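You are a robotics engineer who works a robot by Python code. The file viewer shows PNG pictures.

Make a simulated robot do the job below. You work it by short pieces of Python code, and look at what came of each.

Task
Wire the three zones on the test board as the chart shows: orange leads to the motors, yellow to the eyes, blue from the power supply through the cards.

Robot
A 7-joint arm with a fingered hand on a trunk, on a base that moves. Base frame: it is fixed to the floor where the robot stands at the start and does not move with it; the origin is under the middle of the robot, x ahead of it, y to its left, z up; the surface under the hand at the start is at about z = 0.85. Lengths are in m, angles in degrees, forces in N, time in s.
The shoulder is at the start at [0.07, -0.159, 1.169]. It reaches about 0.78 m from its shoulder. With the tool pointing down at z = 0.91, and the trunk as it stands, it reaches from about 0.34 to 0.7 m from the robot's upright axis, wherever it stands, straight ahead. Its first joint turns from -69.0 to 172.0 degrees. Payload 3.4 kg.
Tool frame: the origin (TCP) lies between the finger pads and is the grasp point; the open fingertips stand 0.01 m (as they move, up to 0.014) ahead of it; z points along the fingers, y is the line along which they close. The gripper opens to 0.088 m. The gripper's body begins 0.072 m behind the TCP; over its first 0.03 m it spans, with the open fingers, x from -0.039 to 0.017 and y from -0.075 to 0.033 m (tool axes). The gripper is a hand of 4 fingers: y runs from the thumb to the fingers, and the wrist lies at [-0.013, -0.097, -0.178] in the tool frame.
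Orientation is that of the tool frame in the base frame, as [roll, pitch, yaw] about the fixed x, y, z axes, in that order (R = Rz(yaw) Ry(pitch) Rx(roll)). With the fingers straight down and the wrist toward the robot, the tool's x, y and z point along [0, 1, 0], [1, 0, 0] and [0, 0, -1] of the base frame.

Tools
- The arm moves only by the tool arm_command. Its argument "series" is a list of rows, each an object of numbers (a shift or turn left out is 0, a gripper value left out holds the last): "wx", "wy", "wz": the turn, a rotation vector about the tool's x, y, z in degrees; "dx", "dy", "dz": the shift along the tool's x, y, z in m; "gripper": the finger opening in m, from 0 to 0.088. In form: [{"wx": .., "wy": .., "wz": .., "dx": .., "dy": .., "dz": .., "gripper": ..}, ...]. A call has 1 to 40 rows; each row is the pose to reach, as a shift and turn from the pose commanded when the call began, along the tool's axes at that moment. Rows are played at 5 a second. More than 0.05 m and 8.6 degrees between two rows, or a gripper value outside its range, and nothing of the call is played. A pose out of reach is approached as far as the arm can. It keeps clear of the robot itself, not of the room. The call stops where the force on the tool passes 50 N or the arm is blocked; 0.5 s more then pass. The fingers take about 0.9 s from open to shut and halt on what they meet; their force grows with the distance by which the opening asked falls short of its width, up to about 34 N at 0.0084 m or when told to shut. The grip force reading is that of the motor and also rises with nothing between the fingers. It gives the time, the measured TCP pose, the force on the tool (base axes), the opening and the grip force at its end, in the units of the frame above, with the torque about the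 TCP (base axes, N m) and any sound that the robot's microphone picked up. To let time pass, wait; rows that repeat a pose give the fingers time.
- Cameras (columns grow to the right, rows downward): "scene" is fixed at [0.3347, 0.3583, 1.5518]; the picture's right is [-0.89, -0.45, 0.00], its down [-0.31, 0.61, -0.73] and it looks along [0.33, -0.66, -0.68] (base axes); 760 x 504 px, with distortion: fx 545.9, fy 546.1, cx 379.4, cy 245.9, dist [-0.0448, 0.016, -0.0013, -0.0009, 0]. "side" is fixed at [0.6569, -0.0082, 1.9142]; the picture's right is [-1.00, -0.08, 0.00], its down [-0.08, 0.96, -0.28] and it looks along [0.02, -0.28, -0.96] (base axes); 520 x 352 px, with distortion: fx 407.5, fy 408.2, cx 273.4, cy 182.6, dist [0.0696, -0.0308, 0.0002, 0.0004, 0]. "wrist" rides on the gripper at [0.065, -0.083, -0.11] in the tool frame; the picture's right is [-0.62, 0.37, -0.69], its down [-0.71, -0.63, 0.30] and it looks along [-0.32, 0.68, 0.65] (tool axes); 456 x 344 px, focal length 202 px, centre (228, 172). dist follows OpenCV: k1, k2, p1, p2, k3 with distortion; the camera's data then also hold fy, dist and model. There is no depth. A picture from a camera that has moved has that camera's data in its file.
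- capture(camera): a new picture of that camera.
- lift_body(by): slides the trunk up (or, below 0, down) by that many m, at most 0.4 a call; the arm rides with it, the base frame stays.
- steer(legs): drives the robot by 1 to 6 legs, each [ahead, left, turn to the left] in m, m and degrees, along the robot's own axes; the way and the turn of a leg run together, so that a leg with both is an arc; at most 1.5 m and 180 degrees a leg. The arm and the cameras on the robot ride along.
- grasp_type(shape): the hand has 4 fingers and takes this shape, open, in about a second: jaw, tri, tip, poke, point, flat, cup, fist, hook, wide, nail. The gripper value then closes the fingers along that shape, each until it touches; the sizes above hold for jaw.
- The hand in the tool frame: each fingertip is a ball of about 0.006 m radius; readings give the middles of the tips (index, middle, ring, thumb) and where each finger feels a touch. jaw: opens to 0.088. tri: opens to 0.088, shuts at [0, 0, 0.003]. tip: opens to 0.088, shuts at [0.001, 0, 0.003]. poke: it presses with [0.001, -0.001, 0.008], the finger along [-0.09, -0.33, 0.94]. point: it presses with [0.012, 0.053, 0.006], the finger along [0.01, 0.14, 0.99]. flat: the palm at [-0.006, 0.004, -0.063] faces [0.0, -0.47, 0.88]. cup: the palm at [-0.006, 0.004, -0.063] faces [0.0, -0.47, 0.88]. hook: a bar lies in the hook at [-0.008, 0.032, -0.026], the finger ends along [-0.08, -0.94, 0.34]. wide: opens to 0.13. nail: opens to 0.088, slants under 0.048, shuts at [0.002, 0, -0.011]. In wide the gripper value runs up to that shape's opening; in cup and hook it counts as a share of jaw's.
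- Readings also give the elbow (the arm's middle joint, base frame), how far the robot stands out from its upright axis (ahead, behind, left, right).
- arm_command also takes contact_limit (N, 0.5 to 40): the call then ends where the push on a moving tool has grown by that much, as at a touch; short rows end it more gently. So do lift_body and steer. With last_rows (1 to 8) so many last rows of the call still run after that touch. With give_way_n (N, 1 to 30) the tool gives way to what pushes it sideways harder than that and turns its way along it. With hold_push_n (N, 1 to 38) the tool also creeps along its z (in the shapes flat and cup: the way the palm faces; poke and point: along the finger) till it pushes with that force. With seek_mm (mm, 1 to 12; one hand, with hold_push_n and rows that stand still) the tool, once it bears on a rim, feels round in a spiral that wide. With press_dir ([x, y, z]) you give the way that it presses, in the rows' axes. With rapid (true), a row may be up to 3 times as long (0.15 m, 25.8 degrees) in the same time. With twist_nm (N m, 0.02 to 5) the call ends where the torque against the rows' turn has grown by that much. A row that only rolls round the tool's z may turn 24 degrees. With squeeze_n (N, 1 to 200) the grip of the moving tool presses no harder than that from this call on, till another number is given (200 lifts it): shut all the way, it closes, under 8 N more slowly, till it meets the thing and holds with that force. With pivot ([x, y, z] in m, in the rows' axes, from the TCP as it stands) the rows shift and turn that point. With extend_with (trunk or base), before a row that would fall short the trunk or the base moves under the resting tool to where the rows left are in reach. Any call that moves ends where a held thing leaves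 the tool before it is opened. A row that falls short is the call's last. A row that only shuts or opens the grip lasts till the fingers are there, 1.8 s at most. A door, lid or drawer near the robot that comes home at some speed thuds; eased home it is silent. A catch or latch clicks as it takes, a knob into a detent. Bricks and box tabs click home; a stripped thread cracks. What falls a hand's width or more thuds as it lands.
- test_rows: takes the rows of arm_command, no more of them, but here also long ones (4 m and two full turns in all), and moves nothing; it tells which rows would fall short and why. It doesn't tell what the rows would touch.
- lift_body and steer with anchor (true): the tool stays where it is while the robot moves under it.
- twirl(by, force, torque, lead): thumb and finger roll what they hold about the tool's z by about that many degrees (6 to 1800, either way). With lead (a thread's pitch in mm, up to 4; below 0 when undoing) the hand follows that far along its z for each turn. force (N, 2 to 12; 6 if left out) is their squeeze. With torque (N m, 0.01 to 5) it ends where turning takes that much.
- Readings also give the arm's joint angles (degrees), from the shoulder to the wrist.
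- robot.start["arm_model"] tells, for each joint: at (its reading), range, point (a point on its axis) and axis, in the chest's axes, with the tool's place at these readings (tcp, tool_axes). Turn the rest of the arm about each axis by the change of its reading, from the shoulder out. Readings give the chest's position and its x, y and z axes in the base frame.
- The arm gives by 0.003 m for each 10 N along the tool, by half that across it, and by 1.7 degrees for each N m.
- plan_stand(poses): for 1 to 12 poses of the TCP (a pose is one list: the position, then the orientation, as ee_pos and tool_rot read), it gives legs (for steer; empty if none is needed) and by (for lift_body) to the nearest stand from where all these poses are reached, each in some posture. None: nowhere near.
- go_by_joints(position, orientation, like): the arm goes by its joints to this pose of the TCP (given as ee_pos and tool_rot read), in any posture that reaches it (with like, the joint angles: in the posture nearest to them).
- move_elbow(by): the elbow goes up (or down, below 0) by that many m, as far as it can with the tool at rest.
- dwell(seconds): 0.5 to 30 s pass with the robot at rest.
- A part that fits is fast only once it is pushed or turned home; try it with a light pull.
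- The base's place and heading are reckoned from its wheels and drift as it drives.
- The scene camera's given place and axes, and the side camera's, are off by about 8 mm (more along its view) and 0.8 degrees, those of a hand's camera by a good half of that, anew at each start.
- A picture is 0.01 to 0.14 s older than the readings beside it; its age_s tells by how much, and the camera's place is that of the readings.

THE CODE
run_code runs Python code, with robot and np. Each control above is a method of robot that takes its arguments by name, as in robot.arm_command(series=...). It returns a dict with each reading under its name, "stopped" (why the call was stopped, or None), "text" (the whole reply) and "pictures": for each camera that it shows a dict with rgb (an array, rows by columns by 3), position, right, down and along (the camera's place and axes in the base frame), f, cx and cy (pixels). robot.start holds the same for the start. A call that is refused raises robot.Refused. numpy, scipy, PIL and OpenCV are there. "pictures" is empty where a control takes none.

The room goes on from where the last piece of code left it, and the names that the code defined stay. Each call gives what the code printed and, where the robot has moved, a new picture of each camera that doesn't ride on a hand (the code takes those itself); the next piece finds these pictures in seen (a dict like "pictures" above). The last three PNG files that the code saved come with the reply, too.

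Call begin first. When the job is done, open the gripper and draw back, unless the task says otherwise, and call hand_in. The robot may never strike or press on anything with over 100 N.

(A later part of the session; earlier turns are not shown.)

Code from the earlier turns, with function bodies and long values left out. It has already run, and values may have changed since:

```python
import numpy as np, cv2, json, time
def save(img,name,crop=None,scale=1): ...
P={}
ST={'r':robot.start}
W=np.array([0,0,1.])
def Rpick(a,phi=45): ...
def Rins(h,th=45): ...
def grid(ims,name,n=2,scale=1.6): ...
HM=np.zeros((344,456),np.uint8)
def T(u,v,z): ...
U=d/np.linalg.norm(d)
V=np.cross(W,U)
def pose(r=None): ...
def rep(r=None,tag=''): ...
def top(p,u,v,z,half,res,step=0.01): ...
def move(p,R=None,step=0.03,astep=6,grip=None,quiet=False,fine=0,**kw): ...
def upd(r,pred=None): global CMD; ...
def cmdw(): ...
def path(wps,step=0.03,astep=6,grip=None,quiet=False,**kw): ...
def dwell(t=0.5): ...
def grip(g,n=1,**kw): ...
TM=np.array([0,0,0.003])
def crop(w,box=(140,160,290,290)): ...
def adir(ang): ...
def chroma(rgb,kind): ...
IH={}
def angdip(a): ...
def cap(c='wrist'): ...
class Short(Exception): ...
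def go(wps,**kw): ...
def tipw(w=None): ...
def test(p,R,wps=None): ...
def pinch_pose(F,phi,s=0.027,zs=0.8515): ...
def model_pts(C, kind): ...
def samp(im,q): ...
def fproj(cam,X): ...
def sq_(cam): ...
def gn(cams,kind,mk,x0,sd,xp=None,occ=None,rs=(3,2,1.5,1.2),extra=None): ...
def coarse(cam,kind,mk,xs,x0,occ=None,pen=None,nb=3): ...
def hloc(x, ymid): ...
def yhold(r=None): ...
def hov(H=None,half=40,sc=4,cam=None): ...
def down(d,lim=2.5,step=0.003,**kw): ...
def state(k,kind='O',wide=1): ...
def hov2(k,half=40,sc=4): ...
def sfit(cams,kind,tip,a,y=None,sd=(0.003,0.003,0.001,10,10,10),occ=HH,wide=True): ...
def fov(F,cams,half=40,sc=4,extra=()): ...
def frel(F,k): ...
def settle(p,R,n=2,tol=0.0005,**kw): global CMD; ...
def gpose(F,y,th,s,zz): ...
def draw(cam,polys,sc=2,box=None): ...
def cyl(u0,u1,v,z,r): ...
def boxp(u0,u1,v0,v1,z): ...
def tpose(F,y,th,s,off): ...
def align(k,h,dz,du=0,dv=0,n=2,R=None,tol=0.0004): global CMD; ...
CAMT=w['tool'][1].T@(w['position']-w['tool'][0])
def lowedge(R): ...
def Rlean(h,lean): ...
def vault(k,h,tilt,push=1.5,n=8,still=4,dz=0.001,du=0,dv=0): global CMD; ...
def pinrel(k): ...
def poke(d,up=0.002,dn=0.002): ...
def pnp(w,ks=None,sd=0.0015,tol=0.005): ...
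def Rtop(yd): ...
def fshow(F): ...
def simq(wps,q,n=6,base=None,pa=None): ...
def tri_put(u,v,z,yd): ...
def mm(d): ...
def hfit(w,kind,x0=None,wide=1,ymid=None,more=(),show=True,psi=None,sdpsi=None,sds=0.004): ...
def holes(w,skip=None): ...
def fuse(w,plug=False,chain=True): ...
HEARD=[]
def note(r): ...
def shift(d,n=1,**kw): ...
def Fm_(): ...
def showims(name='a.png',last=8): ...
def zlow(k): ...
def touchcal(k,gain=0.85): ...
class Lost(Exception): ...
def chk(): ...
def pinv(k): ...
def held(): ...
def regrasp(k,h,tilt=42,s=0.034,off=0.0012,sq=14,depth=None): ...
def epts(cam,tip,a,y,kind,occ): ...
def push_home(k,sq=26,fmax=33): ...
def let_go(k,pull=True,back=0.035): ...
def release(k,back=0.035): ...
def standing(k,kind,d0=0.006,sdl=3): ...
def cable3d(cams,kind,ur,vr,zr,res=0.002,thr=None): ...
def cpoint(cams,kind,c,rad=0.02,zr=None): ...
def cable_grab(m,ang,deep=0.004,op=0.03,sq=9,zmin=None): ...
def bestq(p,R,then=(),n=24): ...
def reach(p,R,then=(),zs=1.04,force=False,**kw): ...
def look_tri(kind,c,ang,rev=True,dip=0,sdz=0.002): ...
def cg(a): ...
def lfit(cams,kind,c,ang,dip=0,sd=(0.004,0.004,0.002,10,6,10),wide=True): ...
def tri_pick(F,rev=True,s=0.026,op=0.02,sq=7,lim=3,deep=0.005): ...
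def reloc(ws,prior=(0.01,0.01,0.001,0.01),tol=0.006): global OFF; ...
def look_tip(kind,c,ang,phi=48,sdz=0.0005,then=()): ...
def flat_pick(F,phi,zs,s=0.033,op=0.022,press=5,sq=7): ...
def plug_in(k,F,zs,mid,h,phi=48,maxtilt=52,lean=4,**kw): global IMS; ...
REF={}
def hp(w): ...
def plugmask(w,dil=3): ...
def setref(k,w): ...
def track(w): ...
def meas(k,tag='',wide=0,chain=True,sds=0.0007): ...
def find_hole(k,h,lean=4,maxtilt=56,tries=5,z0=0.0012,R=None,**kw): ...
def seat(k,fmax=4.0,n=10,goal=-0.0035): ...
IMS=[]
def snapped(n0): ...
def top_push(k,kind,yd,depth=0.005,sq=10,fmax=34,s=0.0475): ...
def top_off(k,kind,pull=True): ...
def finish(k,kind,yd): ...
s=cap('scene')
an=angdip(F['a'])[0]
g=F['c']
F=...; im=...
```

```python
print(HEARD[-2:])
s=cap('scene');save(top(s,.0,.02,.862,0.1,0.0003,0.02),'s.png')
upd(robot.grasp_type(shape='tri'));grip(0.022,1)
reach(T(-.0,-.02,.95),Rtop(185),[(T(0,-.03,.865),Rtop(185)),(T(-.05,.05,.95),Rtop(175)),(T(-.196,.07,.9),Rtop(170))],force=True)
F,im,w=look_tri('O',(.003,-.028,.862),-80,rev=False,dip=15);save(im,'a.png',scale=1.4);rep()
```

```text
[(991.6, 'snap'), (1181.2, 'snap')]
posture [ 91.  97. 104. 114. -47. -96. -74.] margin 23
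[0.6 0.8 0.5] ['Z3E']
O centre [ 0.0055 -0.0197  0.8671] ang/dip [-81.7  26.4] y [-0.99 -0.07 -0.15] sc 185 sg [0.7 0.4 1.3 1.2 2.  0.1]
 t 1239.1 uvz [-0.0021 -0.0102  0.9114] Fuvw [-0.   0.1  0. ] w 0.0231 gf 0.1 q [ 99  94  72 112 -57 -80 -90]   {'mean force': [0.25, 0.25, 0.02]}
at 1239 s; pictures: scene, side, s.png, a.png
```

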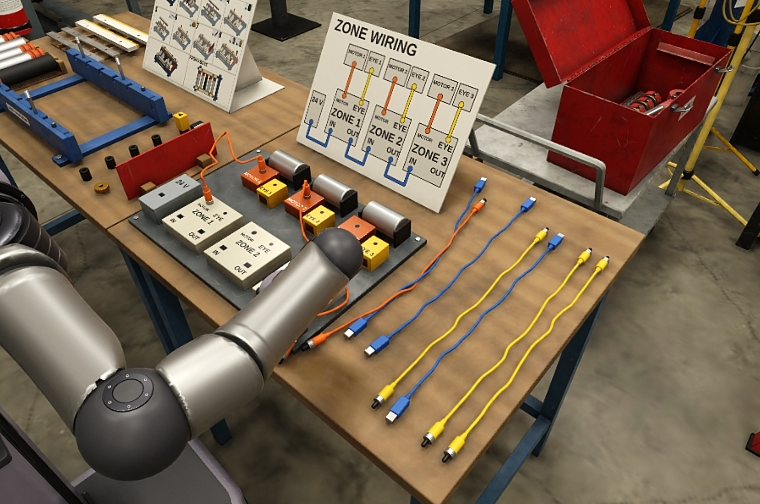

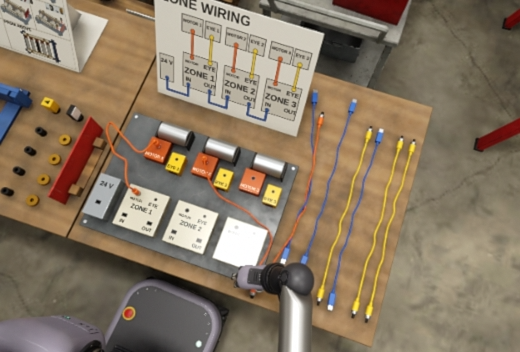

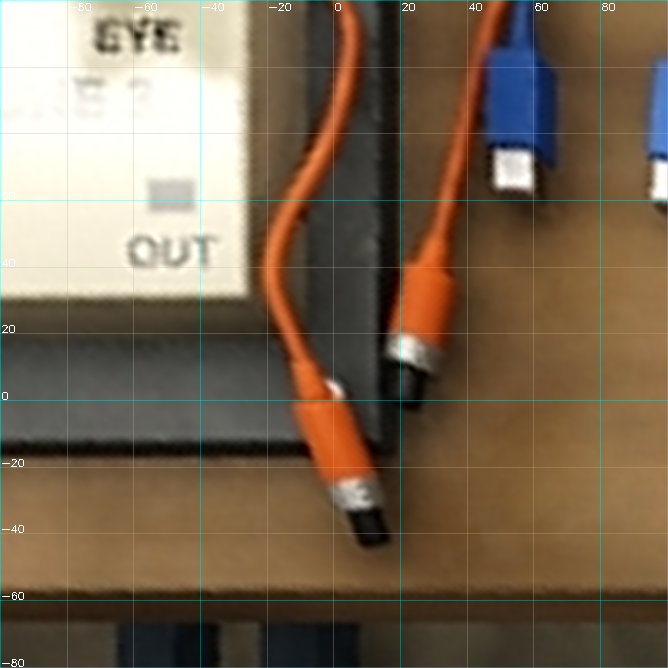

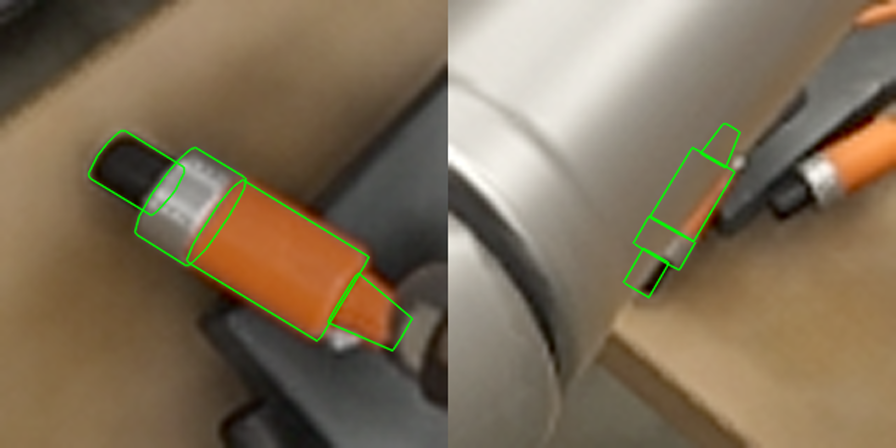

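```python
def find_hole(k,h,lean=3,maxtilt=56,tries=5,z0=0.0012,R=None,**kw):
    th=IH['h'][2];R=Rlean(h,max(lean,th-maxtilt)) if R is None else R;d=R@(IH['tip']-CAMT);d[2]=0;d/=np.linalg.norm(d);REF.clear()
    r=go([(P[k]+0.0105*W-R@IH['tip'],R)],quiet=True,step=0.015);chk();IH['sdpsi']=3;e=meas(k,'hover',1,False,0.003);IH['psi0']=IH['h'][3];IH['sdpsi']=0.6;setref(k,IH['w'])
    bias=np.zeros(3)
    for t in range(tries):
        aim=bias+(0.0028+z0)*W
        shift(aim-e)
        for i in range(4):
            e=meas(k,'over');chk()
            if np.linalg.norm((aim-e)[:2])<0.0009 or i==3: break
            shift((aim-e)*0.8)
        r=shift(-(e[2]+0.005)*W+(aim-e)*[.7,.7,0],8,contact_limit=2.0);chk();e=meas(k,'poke',sds=0.0015)
        for j in range(4):
            if Fm_()[2]>1.3 or e[2]<-0.002 or np.linalg.norm(e[:2])>0.004 or not held(): break
            shift(-0.0012*W);e=meas(k,'more',sds=0.0015)
        if e[2]<-0.0003 and np.linalg.norm(e[:2])<0.0033:
            e=seat(k)
            if e[2]<-0.0024 and np.linalg.norm(e[:2])<0.003: return True
        chk()
        if np.linalg.norm((e-bias)[:2])<0.001: bias=d*(-0.0012,0.0012,-0.002,0.002,0,0)[t]
        shift((0.005+0.0005*Fm_()[2])*W);note(dwell(0.5));e=meas(k,'lift',1,sds=0.002)
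    return False
def seat(k,fmax=4.0,n=10,goal=-0.004):
    s0=IH['h'][0];IH['sdpsi']=1.0;e=tipw(IH['w'])[0]-P[k];st=0
    for i in range(n):
        pv=pinv(k)*[1,1,0];L=np.linalg.norm(pv);f=Fm_()[2];tgt=2.5 if L>0.0018 else fmax+1.5
        shift(np.clip((f-tgt)*0.0005,-0.0015,0.0008)*W-pv*min(0.7,0.0022/max(L,1e-6)),1);e=meas(k,'seat',1,sds=0.0015)
        if not held() or s0-IH['h'][0]>0.006 or IH['h'][1]<-0.0035 or e[2]<goal or np.linalg.norm(e[:2])>0.004: break
        st+=Fm_()[2]>fmax and np.linalg.norm(pinv(k)[:2])<0.0018
        if st>=2: break
    return e
def ramp_pick(F,th,s=0.032,off=0.0015,op=0.022,sq=7,y=None):
    y=np.cross(adir(angdip(F['a'])[0]),W) if y is None else y;g,R=tpose(F,y,th,s,off)
    go([(g-0.018*R[:,2],R)],quiet=True,grip=op);dwell(0.5);w=fuse(cap(),chain=False)
    F=sfit([w]+F.get('views',[]),F['kind'],F['tip'],F['a'],F['y'],sd=(0.0015,0.0015,0.001,3,3,3),occ=HM,wide=False);fshow(F);im=fov(F,[w])
    g=F['tip']-F['a']*s-np.cross(R[:,1],F['a'])*off-R@TM;shift(g-0.008*R[:,2]-w['tool'][0],2);r=shift(0.008*R[:,2],4,contact_limit=2.5)
    for i in range(3):
        dwell(0.5);w=fuse(cap());F=sfit([w],F['kind'],F['tip'],F['a'],F['y'],sd=(0.001,0.001,0.0005,1.5,1.5,2),occ=HM,wide=False)
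        g=F['tip']-F['a']*s-np.cross(R[:,1],F['a'])*off-R@TM;e=g-w['tool'][0]
        if np.linalg.norm(e)<0.0009 or i==2 or np.linalg.norm(Fm_())>2.5: break
        shift(e*0.9)
    o=-e@np.cross(R[:,1],F['a']);print('err (tool)',np.round(R.T@e*1e3,1),'off %.1f'%((off-o)*1e3),np.round(Fm_(),1),ST['r'].get('touch'))
    if off-o<-0.0008: return None,im
    r=grip(0.0,2,squeeze_n=sq);a=R.T@F['a'];IH.update(psi0=np.degrees(np.arcsin(a[1])),sdpsi=1.5)
    hfit(cap(),F['kind'],[s,off,th,0,0,0],wide=1);print('  w',r['gripper_width'],'gf',r['gripper_force']);return F,im
def plug_in(k,F,zs,mid,h,phi=48,maxtilt=52,lean=3,th=None,lift=0.025,**kw):
    global IMS
    IMS=[];kind=F['kind'];REF.clear()
    g,Rp=pinch_pose(F,phi,0.033,zs) if th is None else tpose(F,np.cross(adir(angdip(F['a'])[0]),W),th,0.032,0.0015)
    CW=[(g+lift*W,Rp)]+mid+[(P[k]+0.06*W,Rins(adir(h),42))]
    if ST['r']['shape']!='tip': upd(robot.grasp_type(shape='tip'))
    grip(0.022,1);rest=[(g,Rp)]+CW+[(P[k]+0.025*W,Rins(adir(h),maxtilt))]
    reach(g+0.035*W,Rp,rest);t=test(None,None,rest)
    if not t.startswith('every'): print(t);return False
    F1,im=flat_pick(F,phi,zs,**kw) if th is None else ramp_pick(F,th,**kw)
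    if F1 is None or not held(): save(im,'a.png');print('no grasp');return False
    ok=False
    try:
        go(CW[:1],quiet=True);hfit(cap(),kind);chk()
        go(CW[1:],quiet=True,step=0.035,astep=8);hfit(cap(),kind);chk()
        ok=find_hole(k,h,lean=lean,maxtilt=maxtilt,tries=4);print('found',ok)
    except (Lost,Short) as e: print('EXC',e)
    REF.clear();showims('b.png',4 if ok else 8);rep();return ok
F['views']=[w]
ok=plug_in('Z2M',F,None,[(T(-.05,.02,.97),Rins(adir(98),10)),(T(-.15,.07,.98),Rins(adir(100),35))],100,th=54,s=0.031,lift=0.04);print(ok)
if ok: ok=finish('Z2M','O',90)
```

```text
O centre [ 0.0053 -0.019   0.868 ] ang/dip [-81.2  28.2] y [-0.99 -0.07 -0.15] sc 324 sg [0.4 0.3 0.7 1.  1.3 0.1]
err (tool) [-0.1 -0.4 -0.1] off 1.5 [-0.1 -0.2 -0. ] None
hand [30.5  2.3 48.8 -0.4  0.1  0. ] sc 156
  w 0.0081 gf 7.2
hand [30.6  2.4 53.   0.1 -0.   0. ] sc 154
hand [31.   2.4 54.   1.  -0.   0. ] sc 152
 hover tip [ 2.9 -2.  10.4] lean [-2.  1.] h [30.5  1.8 52.6 -1.   0. ] sc168 F [ 0.  -0.  -0.4] gf 7.3 7 ncc0.00
 over  tip [0.3 0.9 3.2] lean [-2.  1.] h [30.6  1.5 51.9 -1.2  0. ] sc158 F [-0.2  0.1 -0.5] gf 6.9 7 ncc0.90
 over  tip [-0.9  0.6  3.6] lean [-2.  1.] h [30.6  1.6 51.8 -1.2  0. ] sc171 F [ 0.1 -0.2 -0.5] gf 7.1 7 ncc0.94
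 over  tip [ 0.4 -1.5  4. ] lean [-3.  3.] h [31.   1.7 54.3 -0.9  0. ] sc163 F [ 0.1  0.1 -0.4] gf 7.5 7 ncc0.89
 over  tip [-0.5 -0.6  3.6] lean [-3.  3.] h [31.   1.6 54.5 -0.9  0. ] sc161 F [-0.4 -0.1  0. ] gf 6.7 7 ncc0.92
 poke  tip [-1.6  0.3  1. ] lean [-3.  1.] h [30.5  1.6 52.2 -1.2  0. ] sc146 F [-0.2  0.   1.6] gf 6.9 7 ncc0.87
 lift  tip [-0.3  0.5  5.5] lean [-2.  3.] h [31.   1.2 53.7 -0.9  0. ] sc178 F [-0.1  0.  -0.3] gf 6.9 7 ncc0.94
 over  tip [0.  0.5 4.1] lean [-2.  2.] h [31.   0.9 53.1 -1.  -0. ] sc168 F [ 0.   0.  -0.2] gf 6.9 7 ncc0.94
 poke  tip [-0.5  0.9 -2. ] lean [-2.  2.] h [31.4  0.1 53.4 -0.8 -0. ] sc137 F [-0.6  0.  -0.2] gf 6.8 7 ncc0.89
 more  tip [-1.4  1.9 -2.4] lean [-2. -0.] h [31.3 -0.3 51.  -0.8 -0. ] sc140 F [-0.4 -0.   3. ] gf 7.0 7 ncc0.90
 seat  tip [ 1.3 -1.  -3.3] lean [-3.  4.] h [32.  -0.4 54.8 -1.  -0. ] sc126 F [-0.8 -0.1  2.3] gf 7.0 7 ncc0.88
 seat  tip [ 0.5 -0.1 -3.6] lean [-2.  2.] h [31.4 -0.4 53.3 -1.  -0. ] sc128 F [-0.7  0.   4.1] gf 6.9 7 ncc0.86
 seat  tip [ 0.8 -0.5 -4.8] lean [-2.  2.] h [31.5 -0.3 53.4 -0.8 -0. ] sc121 F [-1.4 -0.1  3.7] gf 7.3 7 ncc0.85
found True
 t 1272.4 uvz [-0.2208  0.1055  0.9197] Fuvw [-1.  -0.3  3.7] w 0.0074 gf 7.3 q [  94   73   66  135 -124  -17  -43]   {'mean force': [1.36, -0.13, 3.66], 'touch': [[0.0023, 0.0065, 0.0035], None, None, [0.0009, -0.008, 0.0026]]}
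True
Z2M tip [ 0.   0.  -4.4] top leans (u,v) [-0.6 -0.3] sc 148 sg [0.3 0.3 0.6 1.4 1.9 0.1]
posture [ 106.   51.   92.  130.   71.   85. -103.] margin 11
  at plug [-0.9 -0.2 -0.4] 5 None None [ 0.1  0.3 -0.4]
zoom origin 159 178 scale 4
  push z 45.8 [ 0.1 -0.7 -0.2] 6.8 [0, 0, None, -3]
  push z 44.0 [ 0.3 -1.3  1.3] 5.8 [None, 1, None, 1]
  push z 42.9 [ 0.1 -1.6  5.3] 10.3 []
  push z 41.9 [ 0.2 -1.   8.4] 10.1 []
zoom origin 163 179 scale 4
  push z 41.9 [ 0.6 -2.  14.9] 9.8 [None, None, None, -4]
  push z 41.3 [ 1.6 -2.6 17.8] 10.0 [None, None, None, -3]
   HEARD snap
  push z 36.7 [ 1.6 -2.9 18.3] 10.2 [None, None, None, -3]
zoom origin 169 176 scale 4
home True
   pull [ 0.7  1.1 -1.6]
Z2M tip [-0.   0.1 -8.9] top leans (u,v) [-0.3  0.6] sc 103 sg [0.3 0.3 0.9 0.7 0.8 0.1]
 t 1314.5 uvz [-0.22    0.1096  1.0205] Fuvw [-0.2 -0.2  0.3] w 0.0261 gf 0.0 q [ 108   51   86  132   69   82 -101]   {}
at 1315 s; pictures: scene, side, b.png, a.png
```

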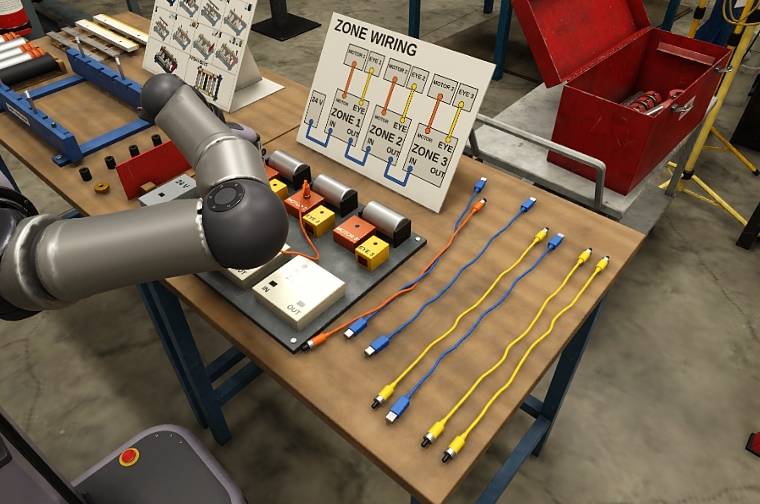

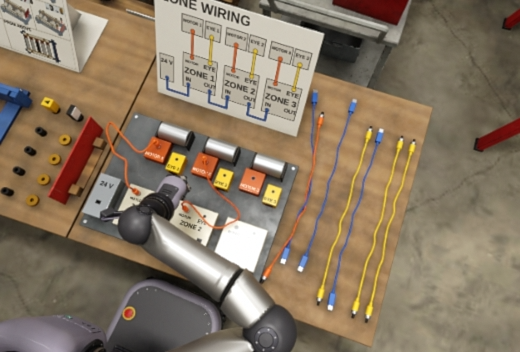

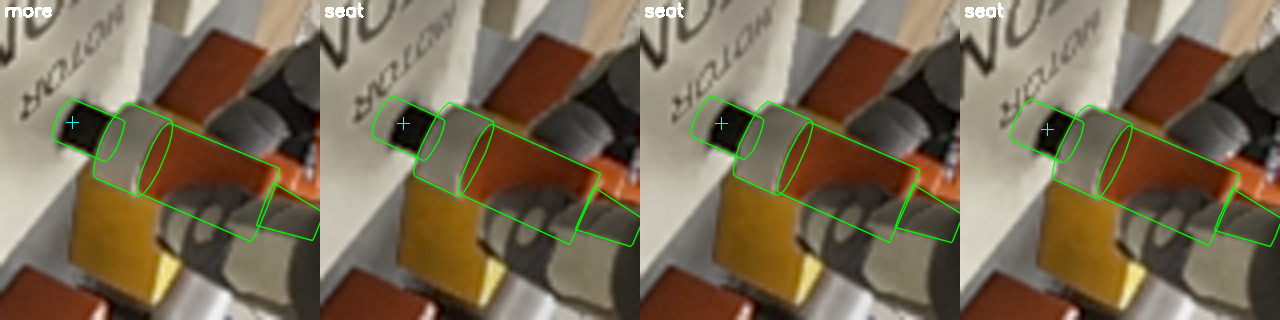

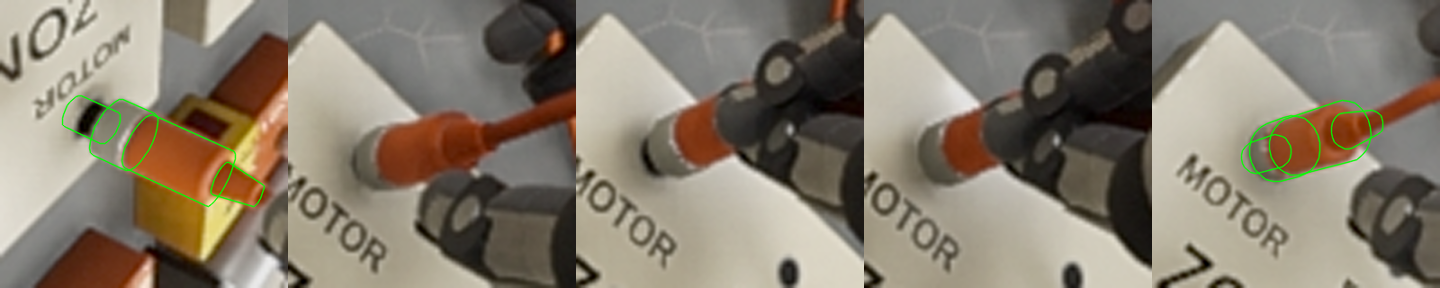

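```python
reach(T(-.09,.10,1.0),Rtop(10),[(T(-.09,.11,.9),Rtop(10)),(T(-.15,.2,1.03),Rtop(50)),(T(-.24,.36,.93),Rtop(90))],force=True);dwell(0.5)
w=fuse(cap(),chain=False);s=cap('scene');sd=cap('side');rep()
save(top(s,-.17,.15,.895,0.14,0.0004,0.02),'s.png');save(w['rgb'],'w.png',scale=1.5)
```

```text
posture [146.  37.  42. 118.  99.  93. -44.] margin 23
 t 1318.6 uvz [-0.0913  0.1     0.9996] Fuvw [0.7 1.1 0.1] w 0.0261 gf 0.1 q [141  36  40 120  96  89 -38]   {'mean force': [0.14, -0.14, 0.06]}
at 1319 s; pictures: scene, side, s.png, w.png
```

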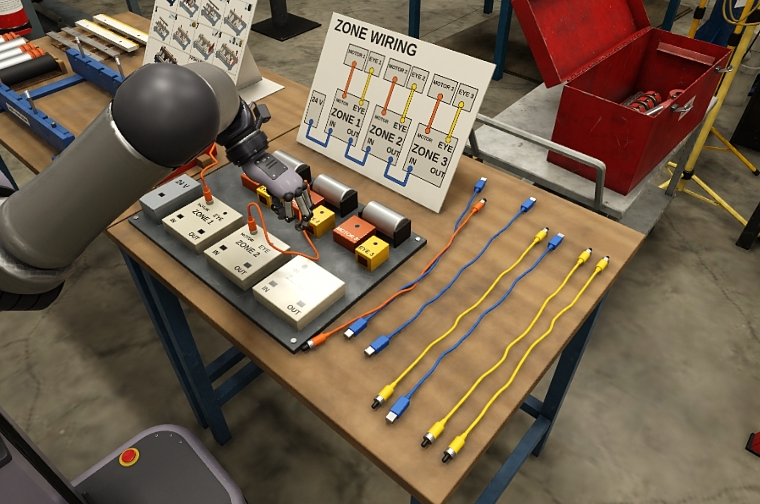

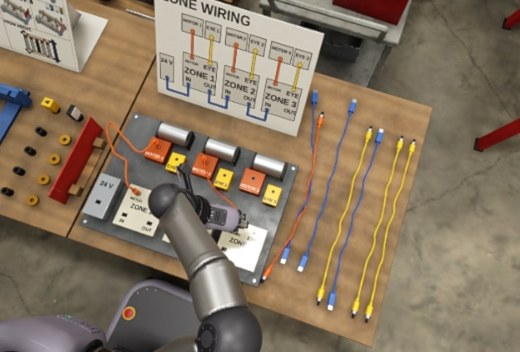

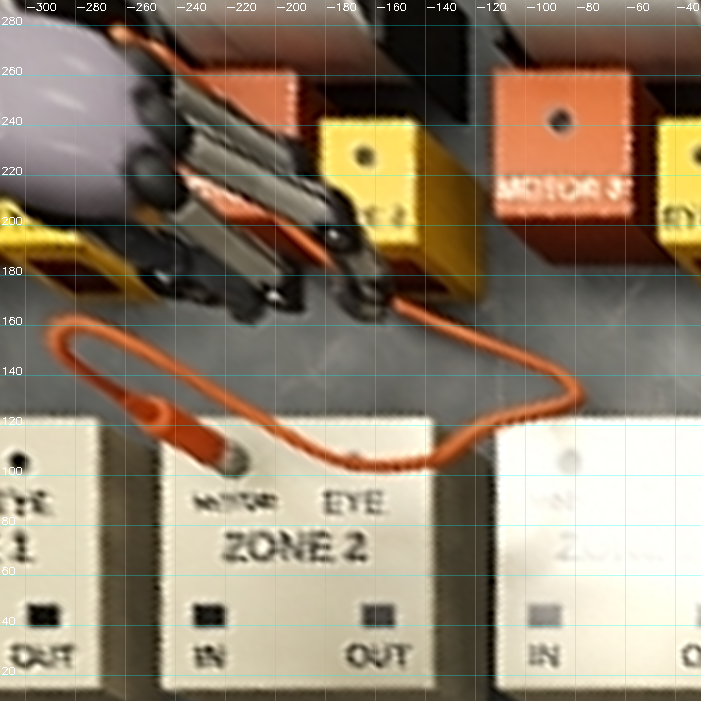

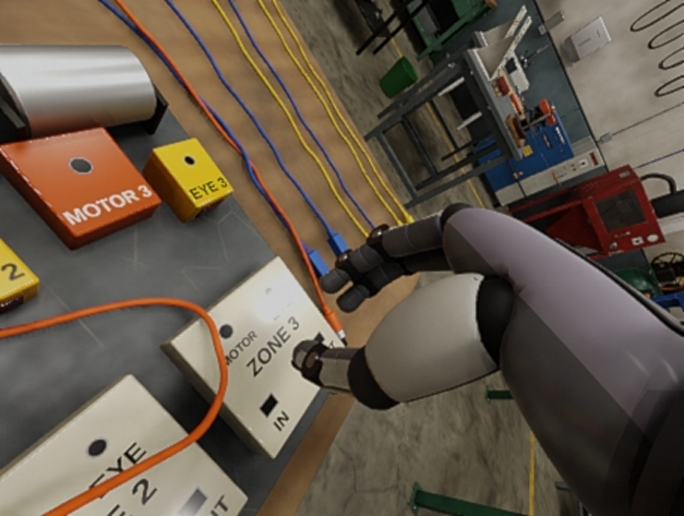

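```python
m,t=cpoint([s,w],'O',(-.105,.142,.895),0.012,(.87,.93))
yd=np.degrees(np.arctan2(t[1],t[0]))%180-90;print(yd)
def park(m,yd,wps,op=0.05,up=0.09):
    R,w=cable_grab(m,yd);r=path(wps,step=0.02,contact_limit=3.5);s1=cap('scene')
    grip(op,3);p,R=cmdw();r=move(p+up*W,R,step=0.02,contact_limit=3,quiet=True);return s1
wps=[(T(m[0]-.01,m[1]+.01,.96),Rtop(yd)),(T(-.19,.21,1.05),Rtop(75)),(T(-.26,.27,1.03),Rtop(90)),(T(-.265,.345,.96),Rtop(90)),(T(-.25,.36,.925),Rtop(90))]
print(test(None,None,[(T(*m),Rtop(yd))]+wps))
s1=park(m,yd,wps);go([(T(-.15,.15,1.1),Rtop(110))],quiet=True)
s=cap('scene');grid([s1['rgb'][100:300,160:420],s['rgb'][100:300,160:420]],'a.png',2,2.4)
```

```text
cable at [-0.1036  0.147   0.896 ] ang 59 slope -76 spread [ 1.1  5.  16.5] max 1.20
-31.098653744329262
every row is in reach
grab [-0.105   0.1469  0.9021] None 0.0
 t 1342.7 uvz [-0.2519  0.3595  0.9252] Fuvw [ 0.3  0.8 -0.7] w 0.0 gf 9.3 q [ 103   10   57   57   90   44 -130]   {}
at 1351 s; pictures: scene, side, a.png
```

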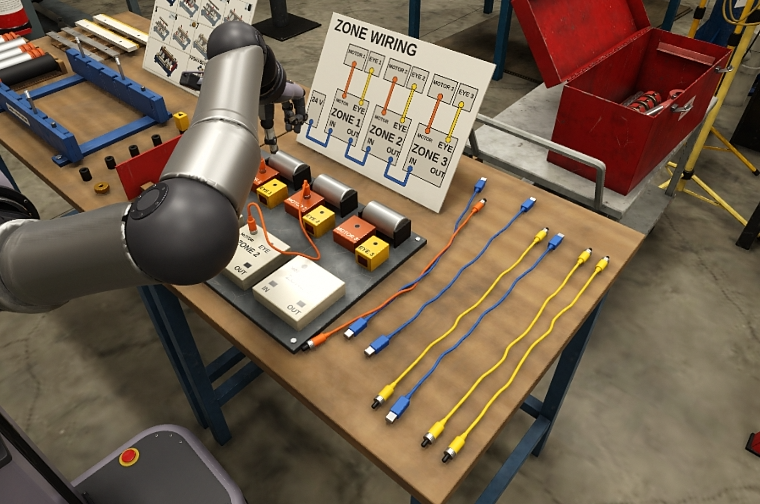

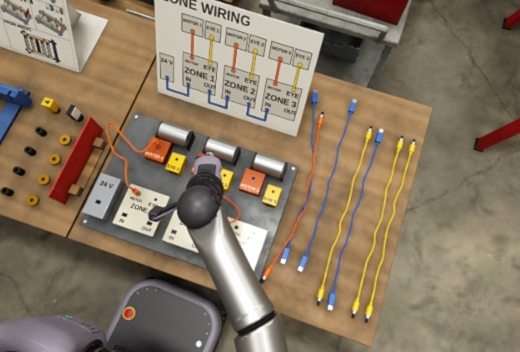

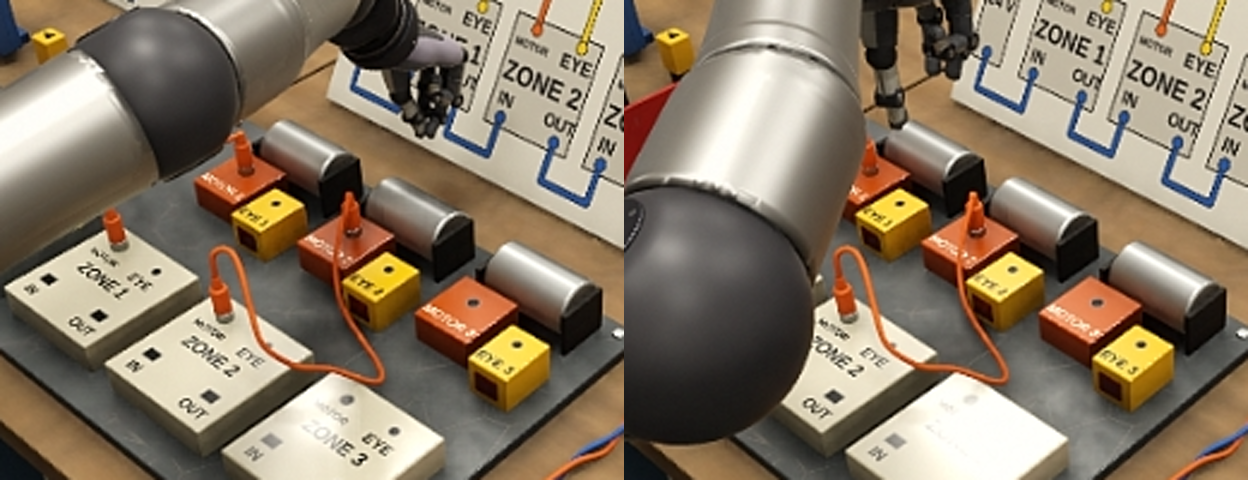

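```python
reach(T(-.12,.16,.97),Rtop(150),force=True);dwell(0.5);w2=fuse(cap(),chain=False);s=cap('scene');sd=cap('side')
for c in [(-.09,.13,.89),(-.11,.145,.89),(-.13,.15,.89),(-.15,.16,.89)]: cpoint([s,w,w2],'O',c,0.012,(.865,.93))
save(w2['rgb'],'w.png',scale=1.5)
```

```text
posture [142.  55.  38. 102. -39. -50. -43.] margin 30
cable at [-0.0929  0.1308  0.8931] ang 73 slope -54 spread [ 1.5  5.7 10.7] max 1.20
cable at [-0.1059  0.15    0.8922] ang 89 slope -71 spread [ 0.9  5.  16. ] max 1.13
cable at [-0.1204  0.1607  0.8835] ang 58 slope -78 spread [0.7 2.4 5.4] max 1.14
cable at [-0.1421  0.1708  0.8781] ang 11 slope -68 spread [0.8 3.1 5.8] max 1.13
at 1356 s; pictures: scene, side, w.png
```

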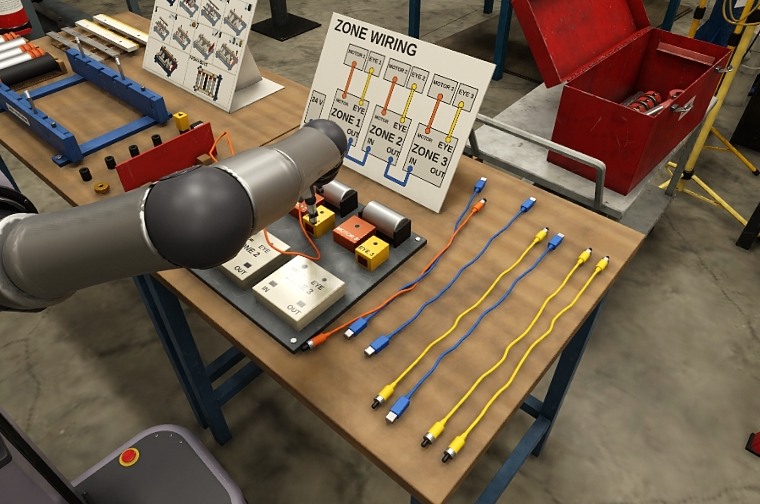

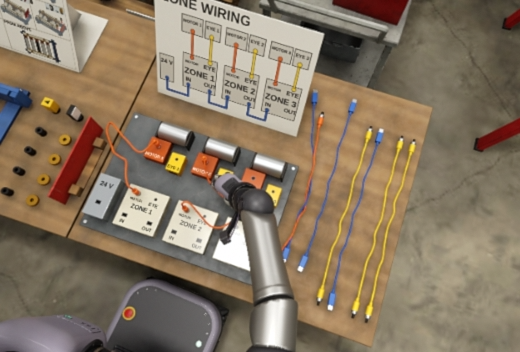

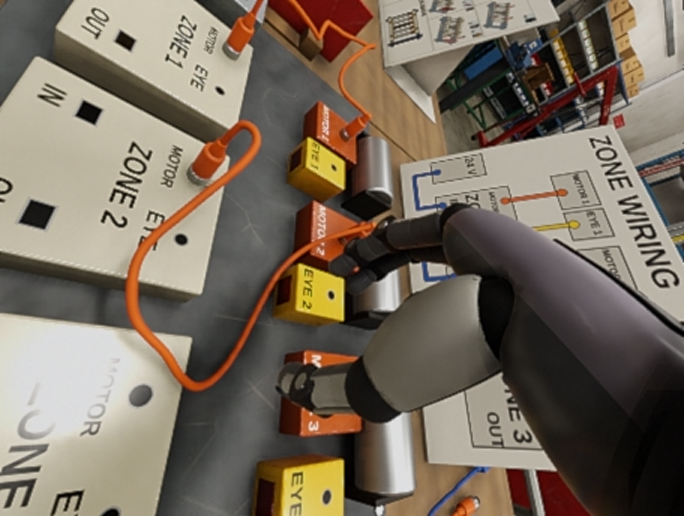

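```python
pts=[cpoint([s,w,w2,sd],'O',c,0.01,(.885,.95))[0] for c in [(-.10,.12,.9),(-.115,.105,.9),(-.13,.095,.9),(-.15,.095,.9),(-.17,.10,.9)]]
grid([draw(c,[[T(*p_) for p_ in pts]],2,b) for c,b in((w,(0,150,200,340)),(w2,(30,110,230,300)))],'a.png',2,1)
```

```text
cable at [-0.1027  0.1101  0.9095] ang -5 slope -85 spread [0.4 0.9 1.9] max 0.77
cable at [-0.11    0.0993  0.9149] ang 53 slope -23 spread [0.8 1.8 4.2] max 1.15
cable at [-0.1292  0.0866  0.9216] ang 13 slope -22 spread [0.9 2.5 6. ] max 1.19
cable at [-0.1531  0.0888  0.9292] ang 155 slope 39 spread [0.9 5.  6.1] max 1.16
cable at [-0.1664  0.0955  0.9312] ang -8 slope 71 spread [0.8 4.4 5.7] max 1.20
at 1356 s; pictures: a.png
```

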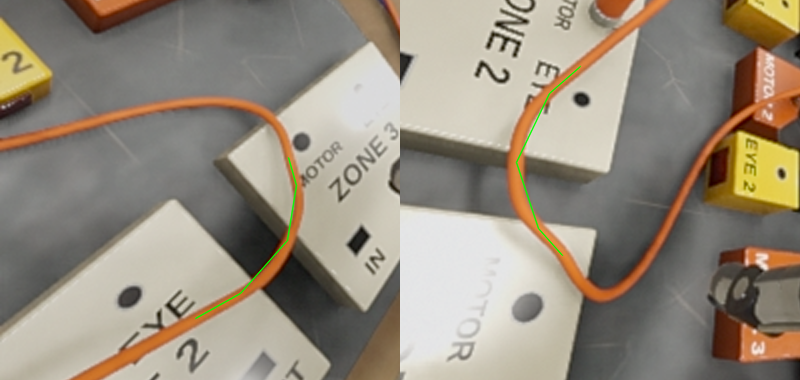

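```python
def caged(w,kind):
    p,R=w['tool'];q=np.round(fproj(w,p+R@np.array([0.014,0,-0.002]))).astype(int);return int((chroma(w['rgb'],kind)[q[1]-14:q[1]+14,q[0]-14:q[0]+14]>20).sum())
def park(kind,m,yd,wps,op=0.05,up=0.09):
    R,w=cable_grab(m,yd,deep=0.005);r=path(wps[:1],step=0.02,contact_limit=3.5,quiet=True);w=cap();n=caged(w,kind);print('cable px at fingers',n);ims=[cv2.resize(crop(w),(520,400))]
    if n<25: grid(ims,'a.png',1,1);return False
    r=path(wps[1:],step=0.02,contact_limit=3.5);ims.append(cv2.resize(cap('scene')['rgb'][100:300,160:420],None,fx=2,fy=2))
    grip(op,3);p,R=cmdw();r=move(p+up*W,R,step=0.02,contact_limit=3,quiet=True);ims.append(cv2.resize(cap('scene')['rgb'][100:300,160:420],None,fx=2,fy=2));grid(ims,'a.png',3,0.9);return True
m=(-.116,.094,.917);yd=125
wps=[(T(-.125,.11,.96),Rtop(yd)),(T(-.19,.2,1.06),Rtop(120)),(T(-.26,.27,1.04),Rtop(110)),(T(-.265,.345,.96),Rtop(100)),(T(-.25,.36,.925),Rtop(100))]
reach(T(*m)+0.05*W,Rtop(yd),[(T(*m),Rtop(yd))]+wps)
ok=park('O',m,yd,wps)
if ok: go([(T(-.05,.15,1.1),Rtop(130))],quiet=True)
```

```text
grab [-0.1171  0.0957  0.9117] None 0.0
cable px at fingers 248
 t 1371.7 uvz [-0.1799  0.1845  1.0419] Fuvw [-0.7 -0.  -1.8] w 0.0 gf 9.2 q [153  31  24 109 -44 -25   1] STOP: stopped in row 8: the force on the tool changed by as much as was asked; the commanded pose now lies on the row's line, as far along as the tool got {'stopped in row 8': "the force on the tool changed by as much as was asked; the commanded pose now lies on the row's line, as far along as the tool got"}
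at 1379 s; pictures: scene, side, a.png
```

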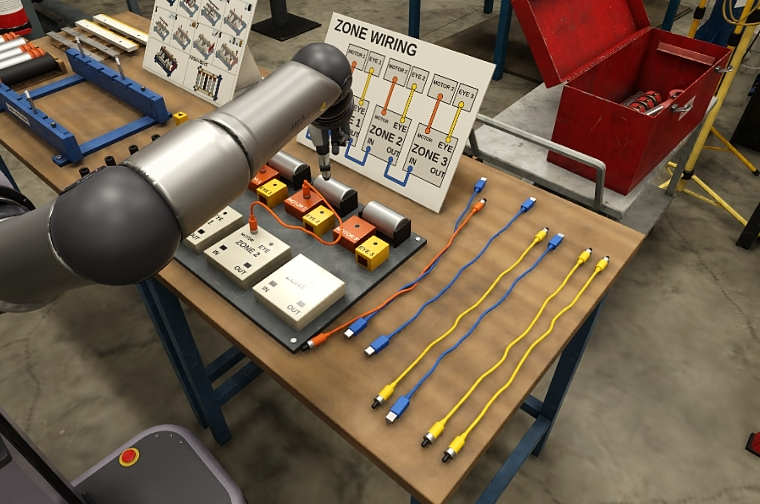

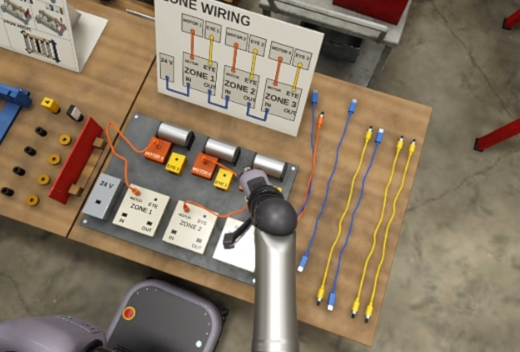

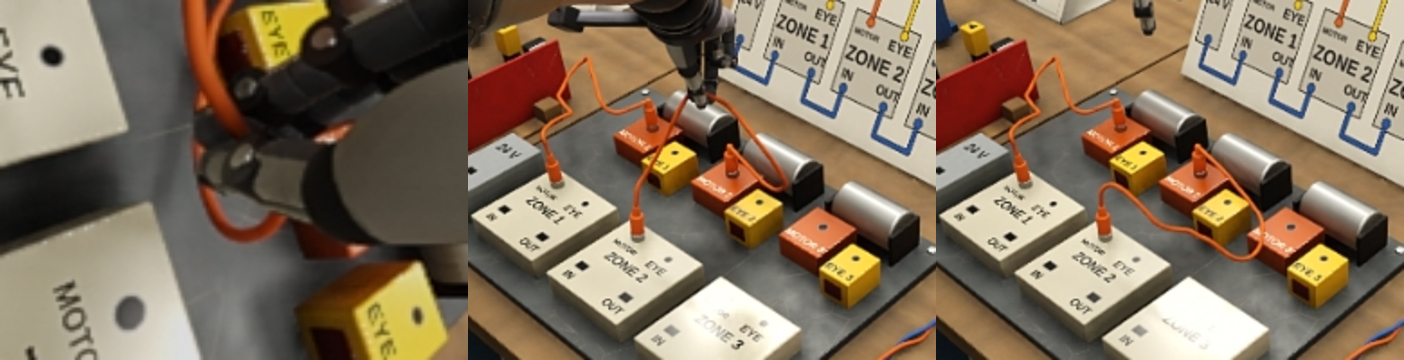

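```python
reach(T(.04,.10,.96),Rtop(175),[(T(.023,.022,.87),Rtop(175))],grip=0.022);dwell(0.5);w=fuse(cap(),chain=False);s=cap('scene');print(w['ks'],mm(w['d']))
save(top(s,.08,.2,.856,0.24,0.0006,0.05),'s.png');save(w['rgb'],'w.png',scale=2)
F=lfit([w],'O',(.023,.024,.8587),-103,0,sd=(.004,.004,.0007,8,3,1));FB=lfit([w],'B',(.052,.088,.857),-88,0,sd=(.004,.004,.0007,8,3,3));save(np.hstack([fov(F,[w]),fov(FB,[w])]),'a.png',scale=1.4)
```

```text
['Z3M', 'Z3E', 'Z3I', 'Z3O'] [0.3 0.6 0. ]
O centre [0.023  0.0251 0.8582] ang/dip [-101.9   -0.8] y [-0.98  0.21  0.  ] sc 201 sg [0.4 0.3 0.7 0.9 2.  0.1]
B centre [0.0525 0.0894 0.8574] ang/dip [-90.6   1. ] y [-0.99  0.01  0.13] sc 241 sg [0.3 0.2 0.7 0.7 1.9 1.4]
at 1382 s; pictures: scene, side, s.png, w.png, a.png
```

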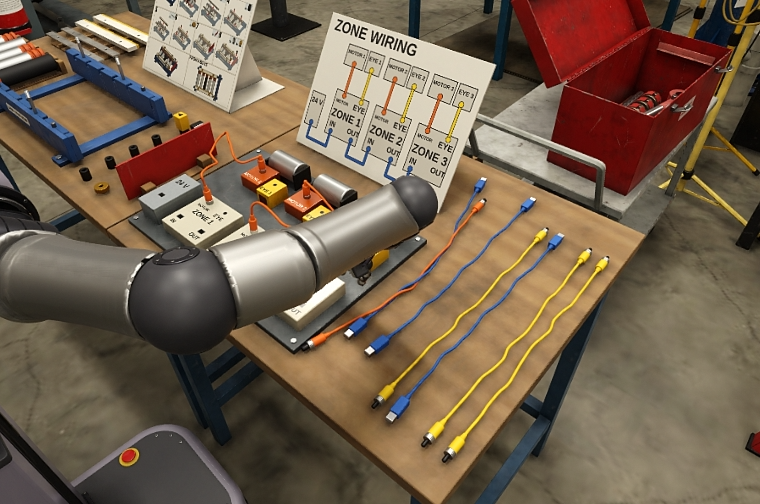

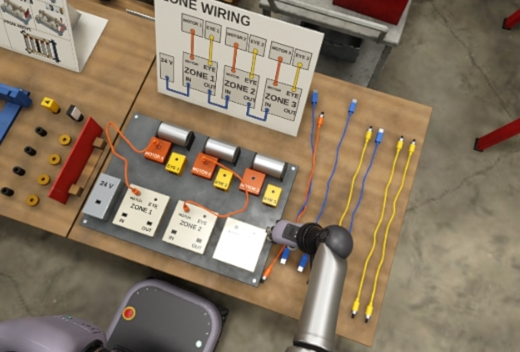

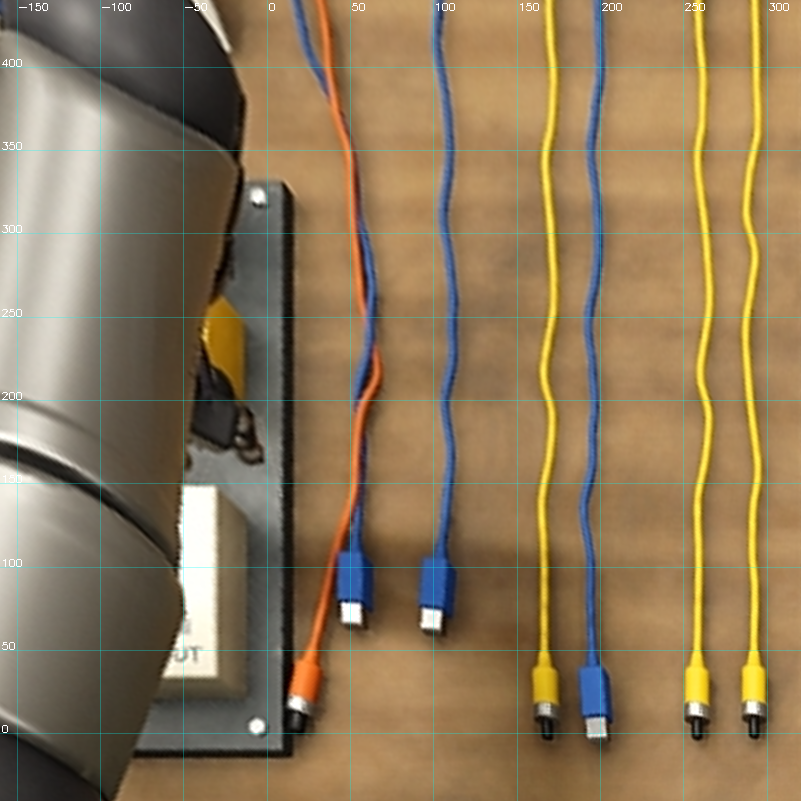

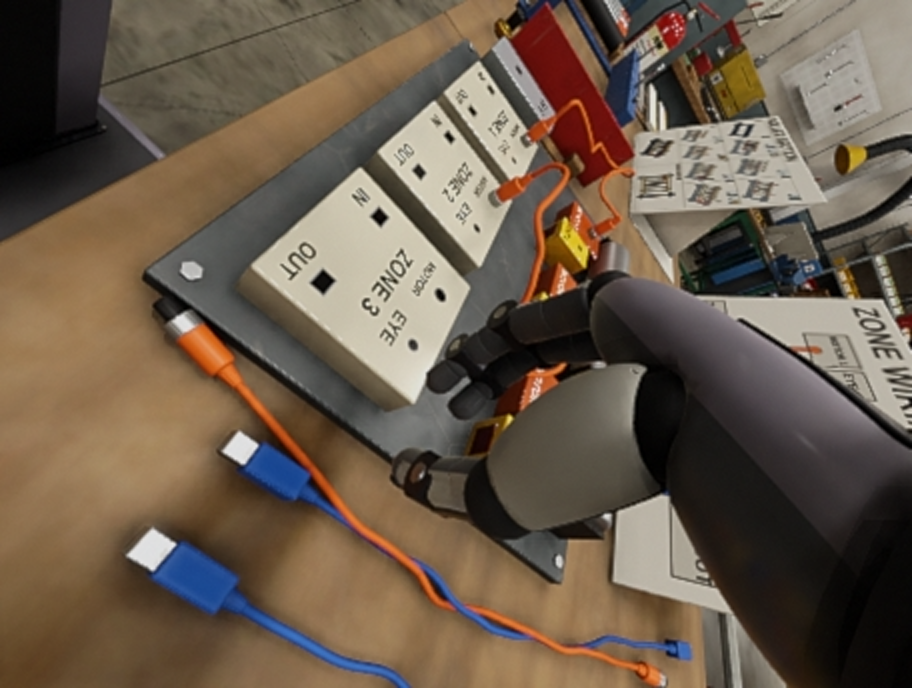

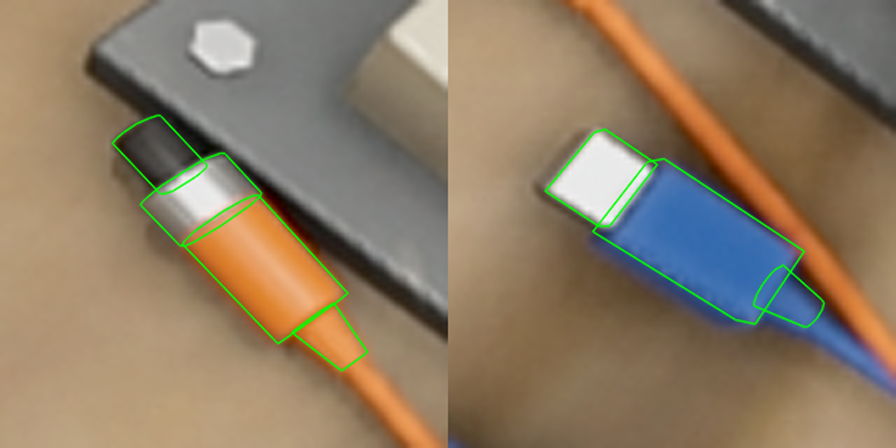

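```python
R=Rtop(172);g=F['tip']-F['a']*0.02;g[2]=0.8712
go([(g+0.03*W,R)],quiet=True,grip=0.018);r=move(g,R,step=0.005,contact_limit=2.5)
r=move(g+0.027*U-0.004*V,Rtop(182),step=0.005,contact_limit=3);p,R=cmdw();move(p+0.03*W,R,quiet=True)
F,im,w=look_tri('O',(.045,.02,.8587),-90,rev=False,sdz=0.0007);save(im,'a.png',scale=1.4)
```

```text
e 18.7mm 0.3deg t 1384.8 uvz [0.0231 0.0206 0.8898] Fuvw [ 2.3 -0.7  0.4] w 0.0187 gf 0.0 q [148  99  26 107 -64 -77 -79] STOP: stopped in row 6: the force on the tool changed by as much as was asked; the commanded pose now lies on the row's line, as far along as the tool got {'touch': [None, [-0.0067, 0.0308, -0.0021], None, None], 'stopped in row 6': "the force on the tool changed by as much as was asked; the commanded pose now lies on the row's line, as far along as the tool got"}
e 1.3mm 0.6deg t 1386.8 uvz [0.049  0.015  0.8708] Fuvw [0.3 0.3 0. ] w 0.0197 gf 0.1 q [147  93  19  99 -57 -78 -96]   {}
[-0.2  0.7  0.8] ['Z3I']
O centre [0.0235 0.0251 0.8592] ang/dip [-101.8    0.8] y [-0.98  0.2  -0.  ] sc 224 sg [0.5 0.3 0.7 1.3 1.9 0.1]
at 1389 s; pictures: scene, side, a.png
```

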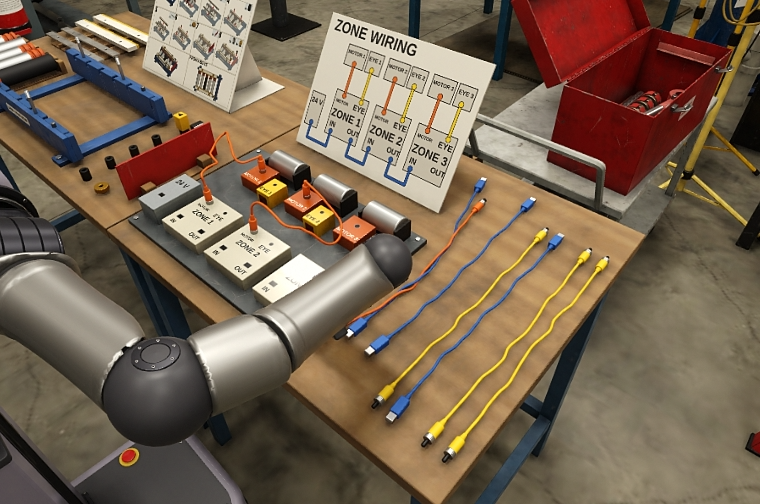

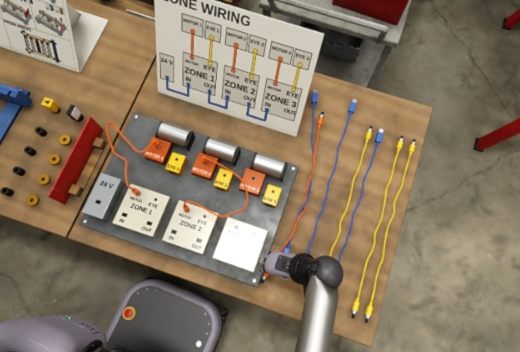

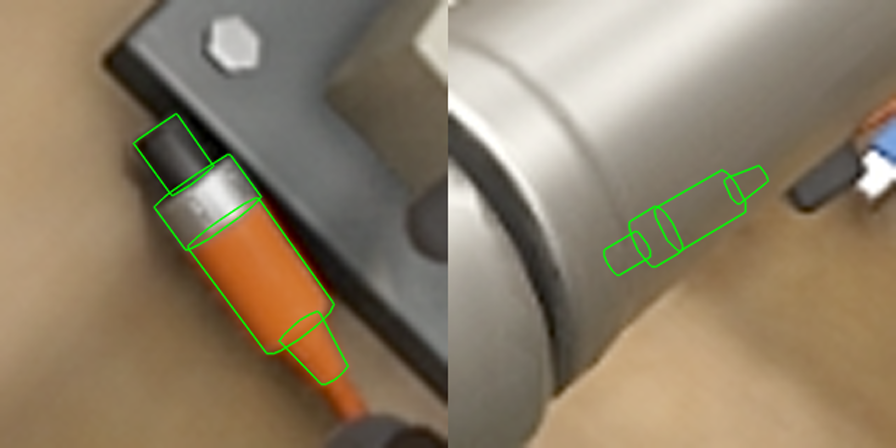

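```python
R=Rtop(195);g=T(.0215,.0085,.8712)
go([(g+0.035*W,R)],quiet=True,grip=0.018);r=move(g,R,step=0.005,contact_limit=2.5)
if not r['stopped'] or pose()[0][2]<0.874:
    r=move(T(.052,.016,.869),Rtop(195),step=0.005,contact_limit=3);p,R=cmdw();move(p+0.03*W,R,quiet=True)
    F,im,w=look_tri('O',(.04,.025,.8587),-75,rev=False,sdz=0.0007);save(im,'a.png',scale=1.4)
```

```text
e 3.7mm 0.4deg t 1392.5 uvz [0.0196 0.0113 0.8726] Fuvw [ 0.9 -0.   0.9] w 0.0185 gf 0.1 q [ 141   82   18  102  -49  -75 -105]   {'touch': [[0.006, 0.0171, 0.0071], [-0.0131, 0.026, -0.0055], None, None]}
e 10.4mm 0.4deg t 1394.4 uvz [0.0425 0.0138 0.8725] Fuvw [ 0.7 -0.3  0.7] w 0.0176 gf 0.0 q [ 140   81   18   97  -48  -77 -110] STOP: stopped in row 7: the force on the tool changed by as much as was asked; the commanded pose now lies on the row's line, as far along as the tool got {'stopped in row 7': "the force on the tool changed by as much as was asked; the commanded pose now lies on the row's line, as far along as the tool got"}
[0.1 0.2 0.3] ['E3']
O centre [0.0371 0.0235 0.8582] ang/dip [-97.  -1.] y [-0.99  0.12  0.  ] sc 204 sg [0.4 0.2 0.6 1.  1.6 0.1]
at 1397 s; pictures: scene, side, a.png
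```

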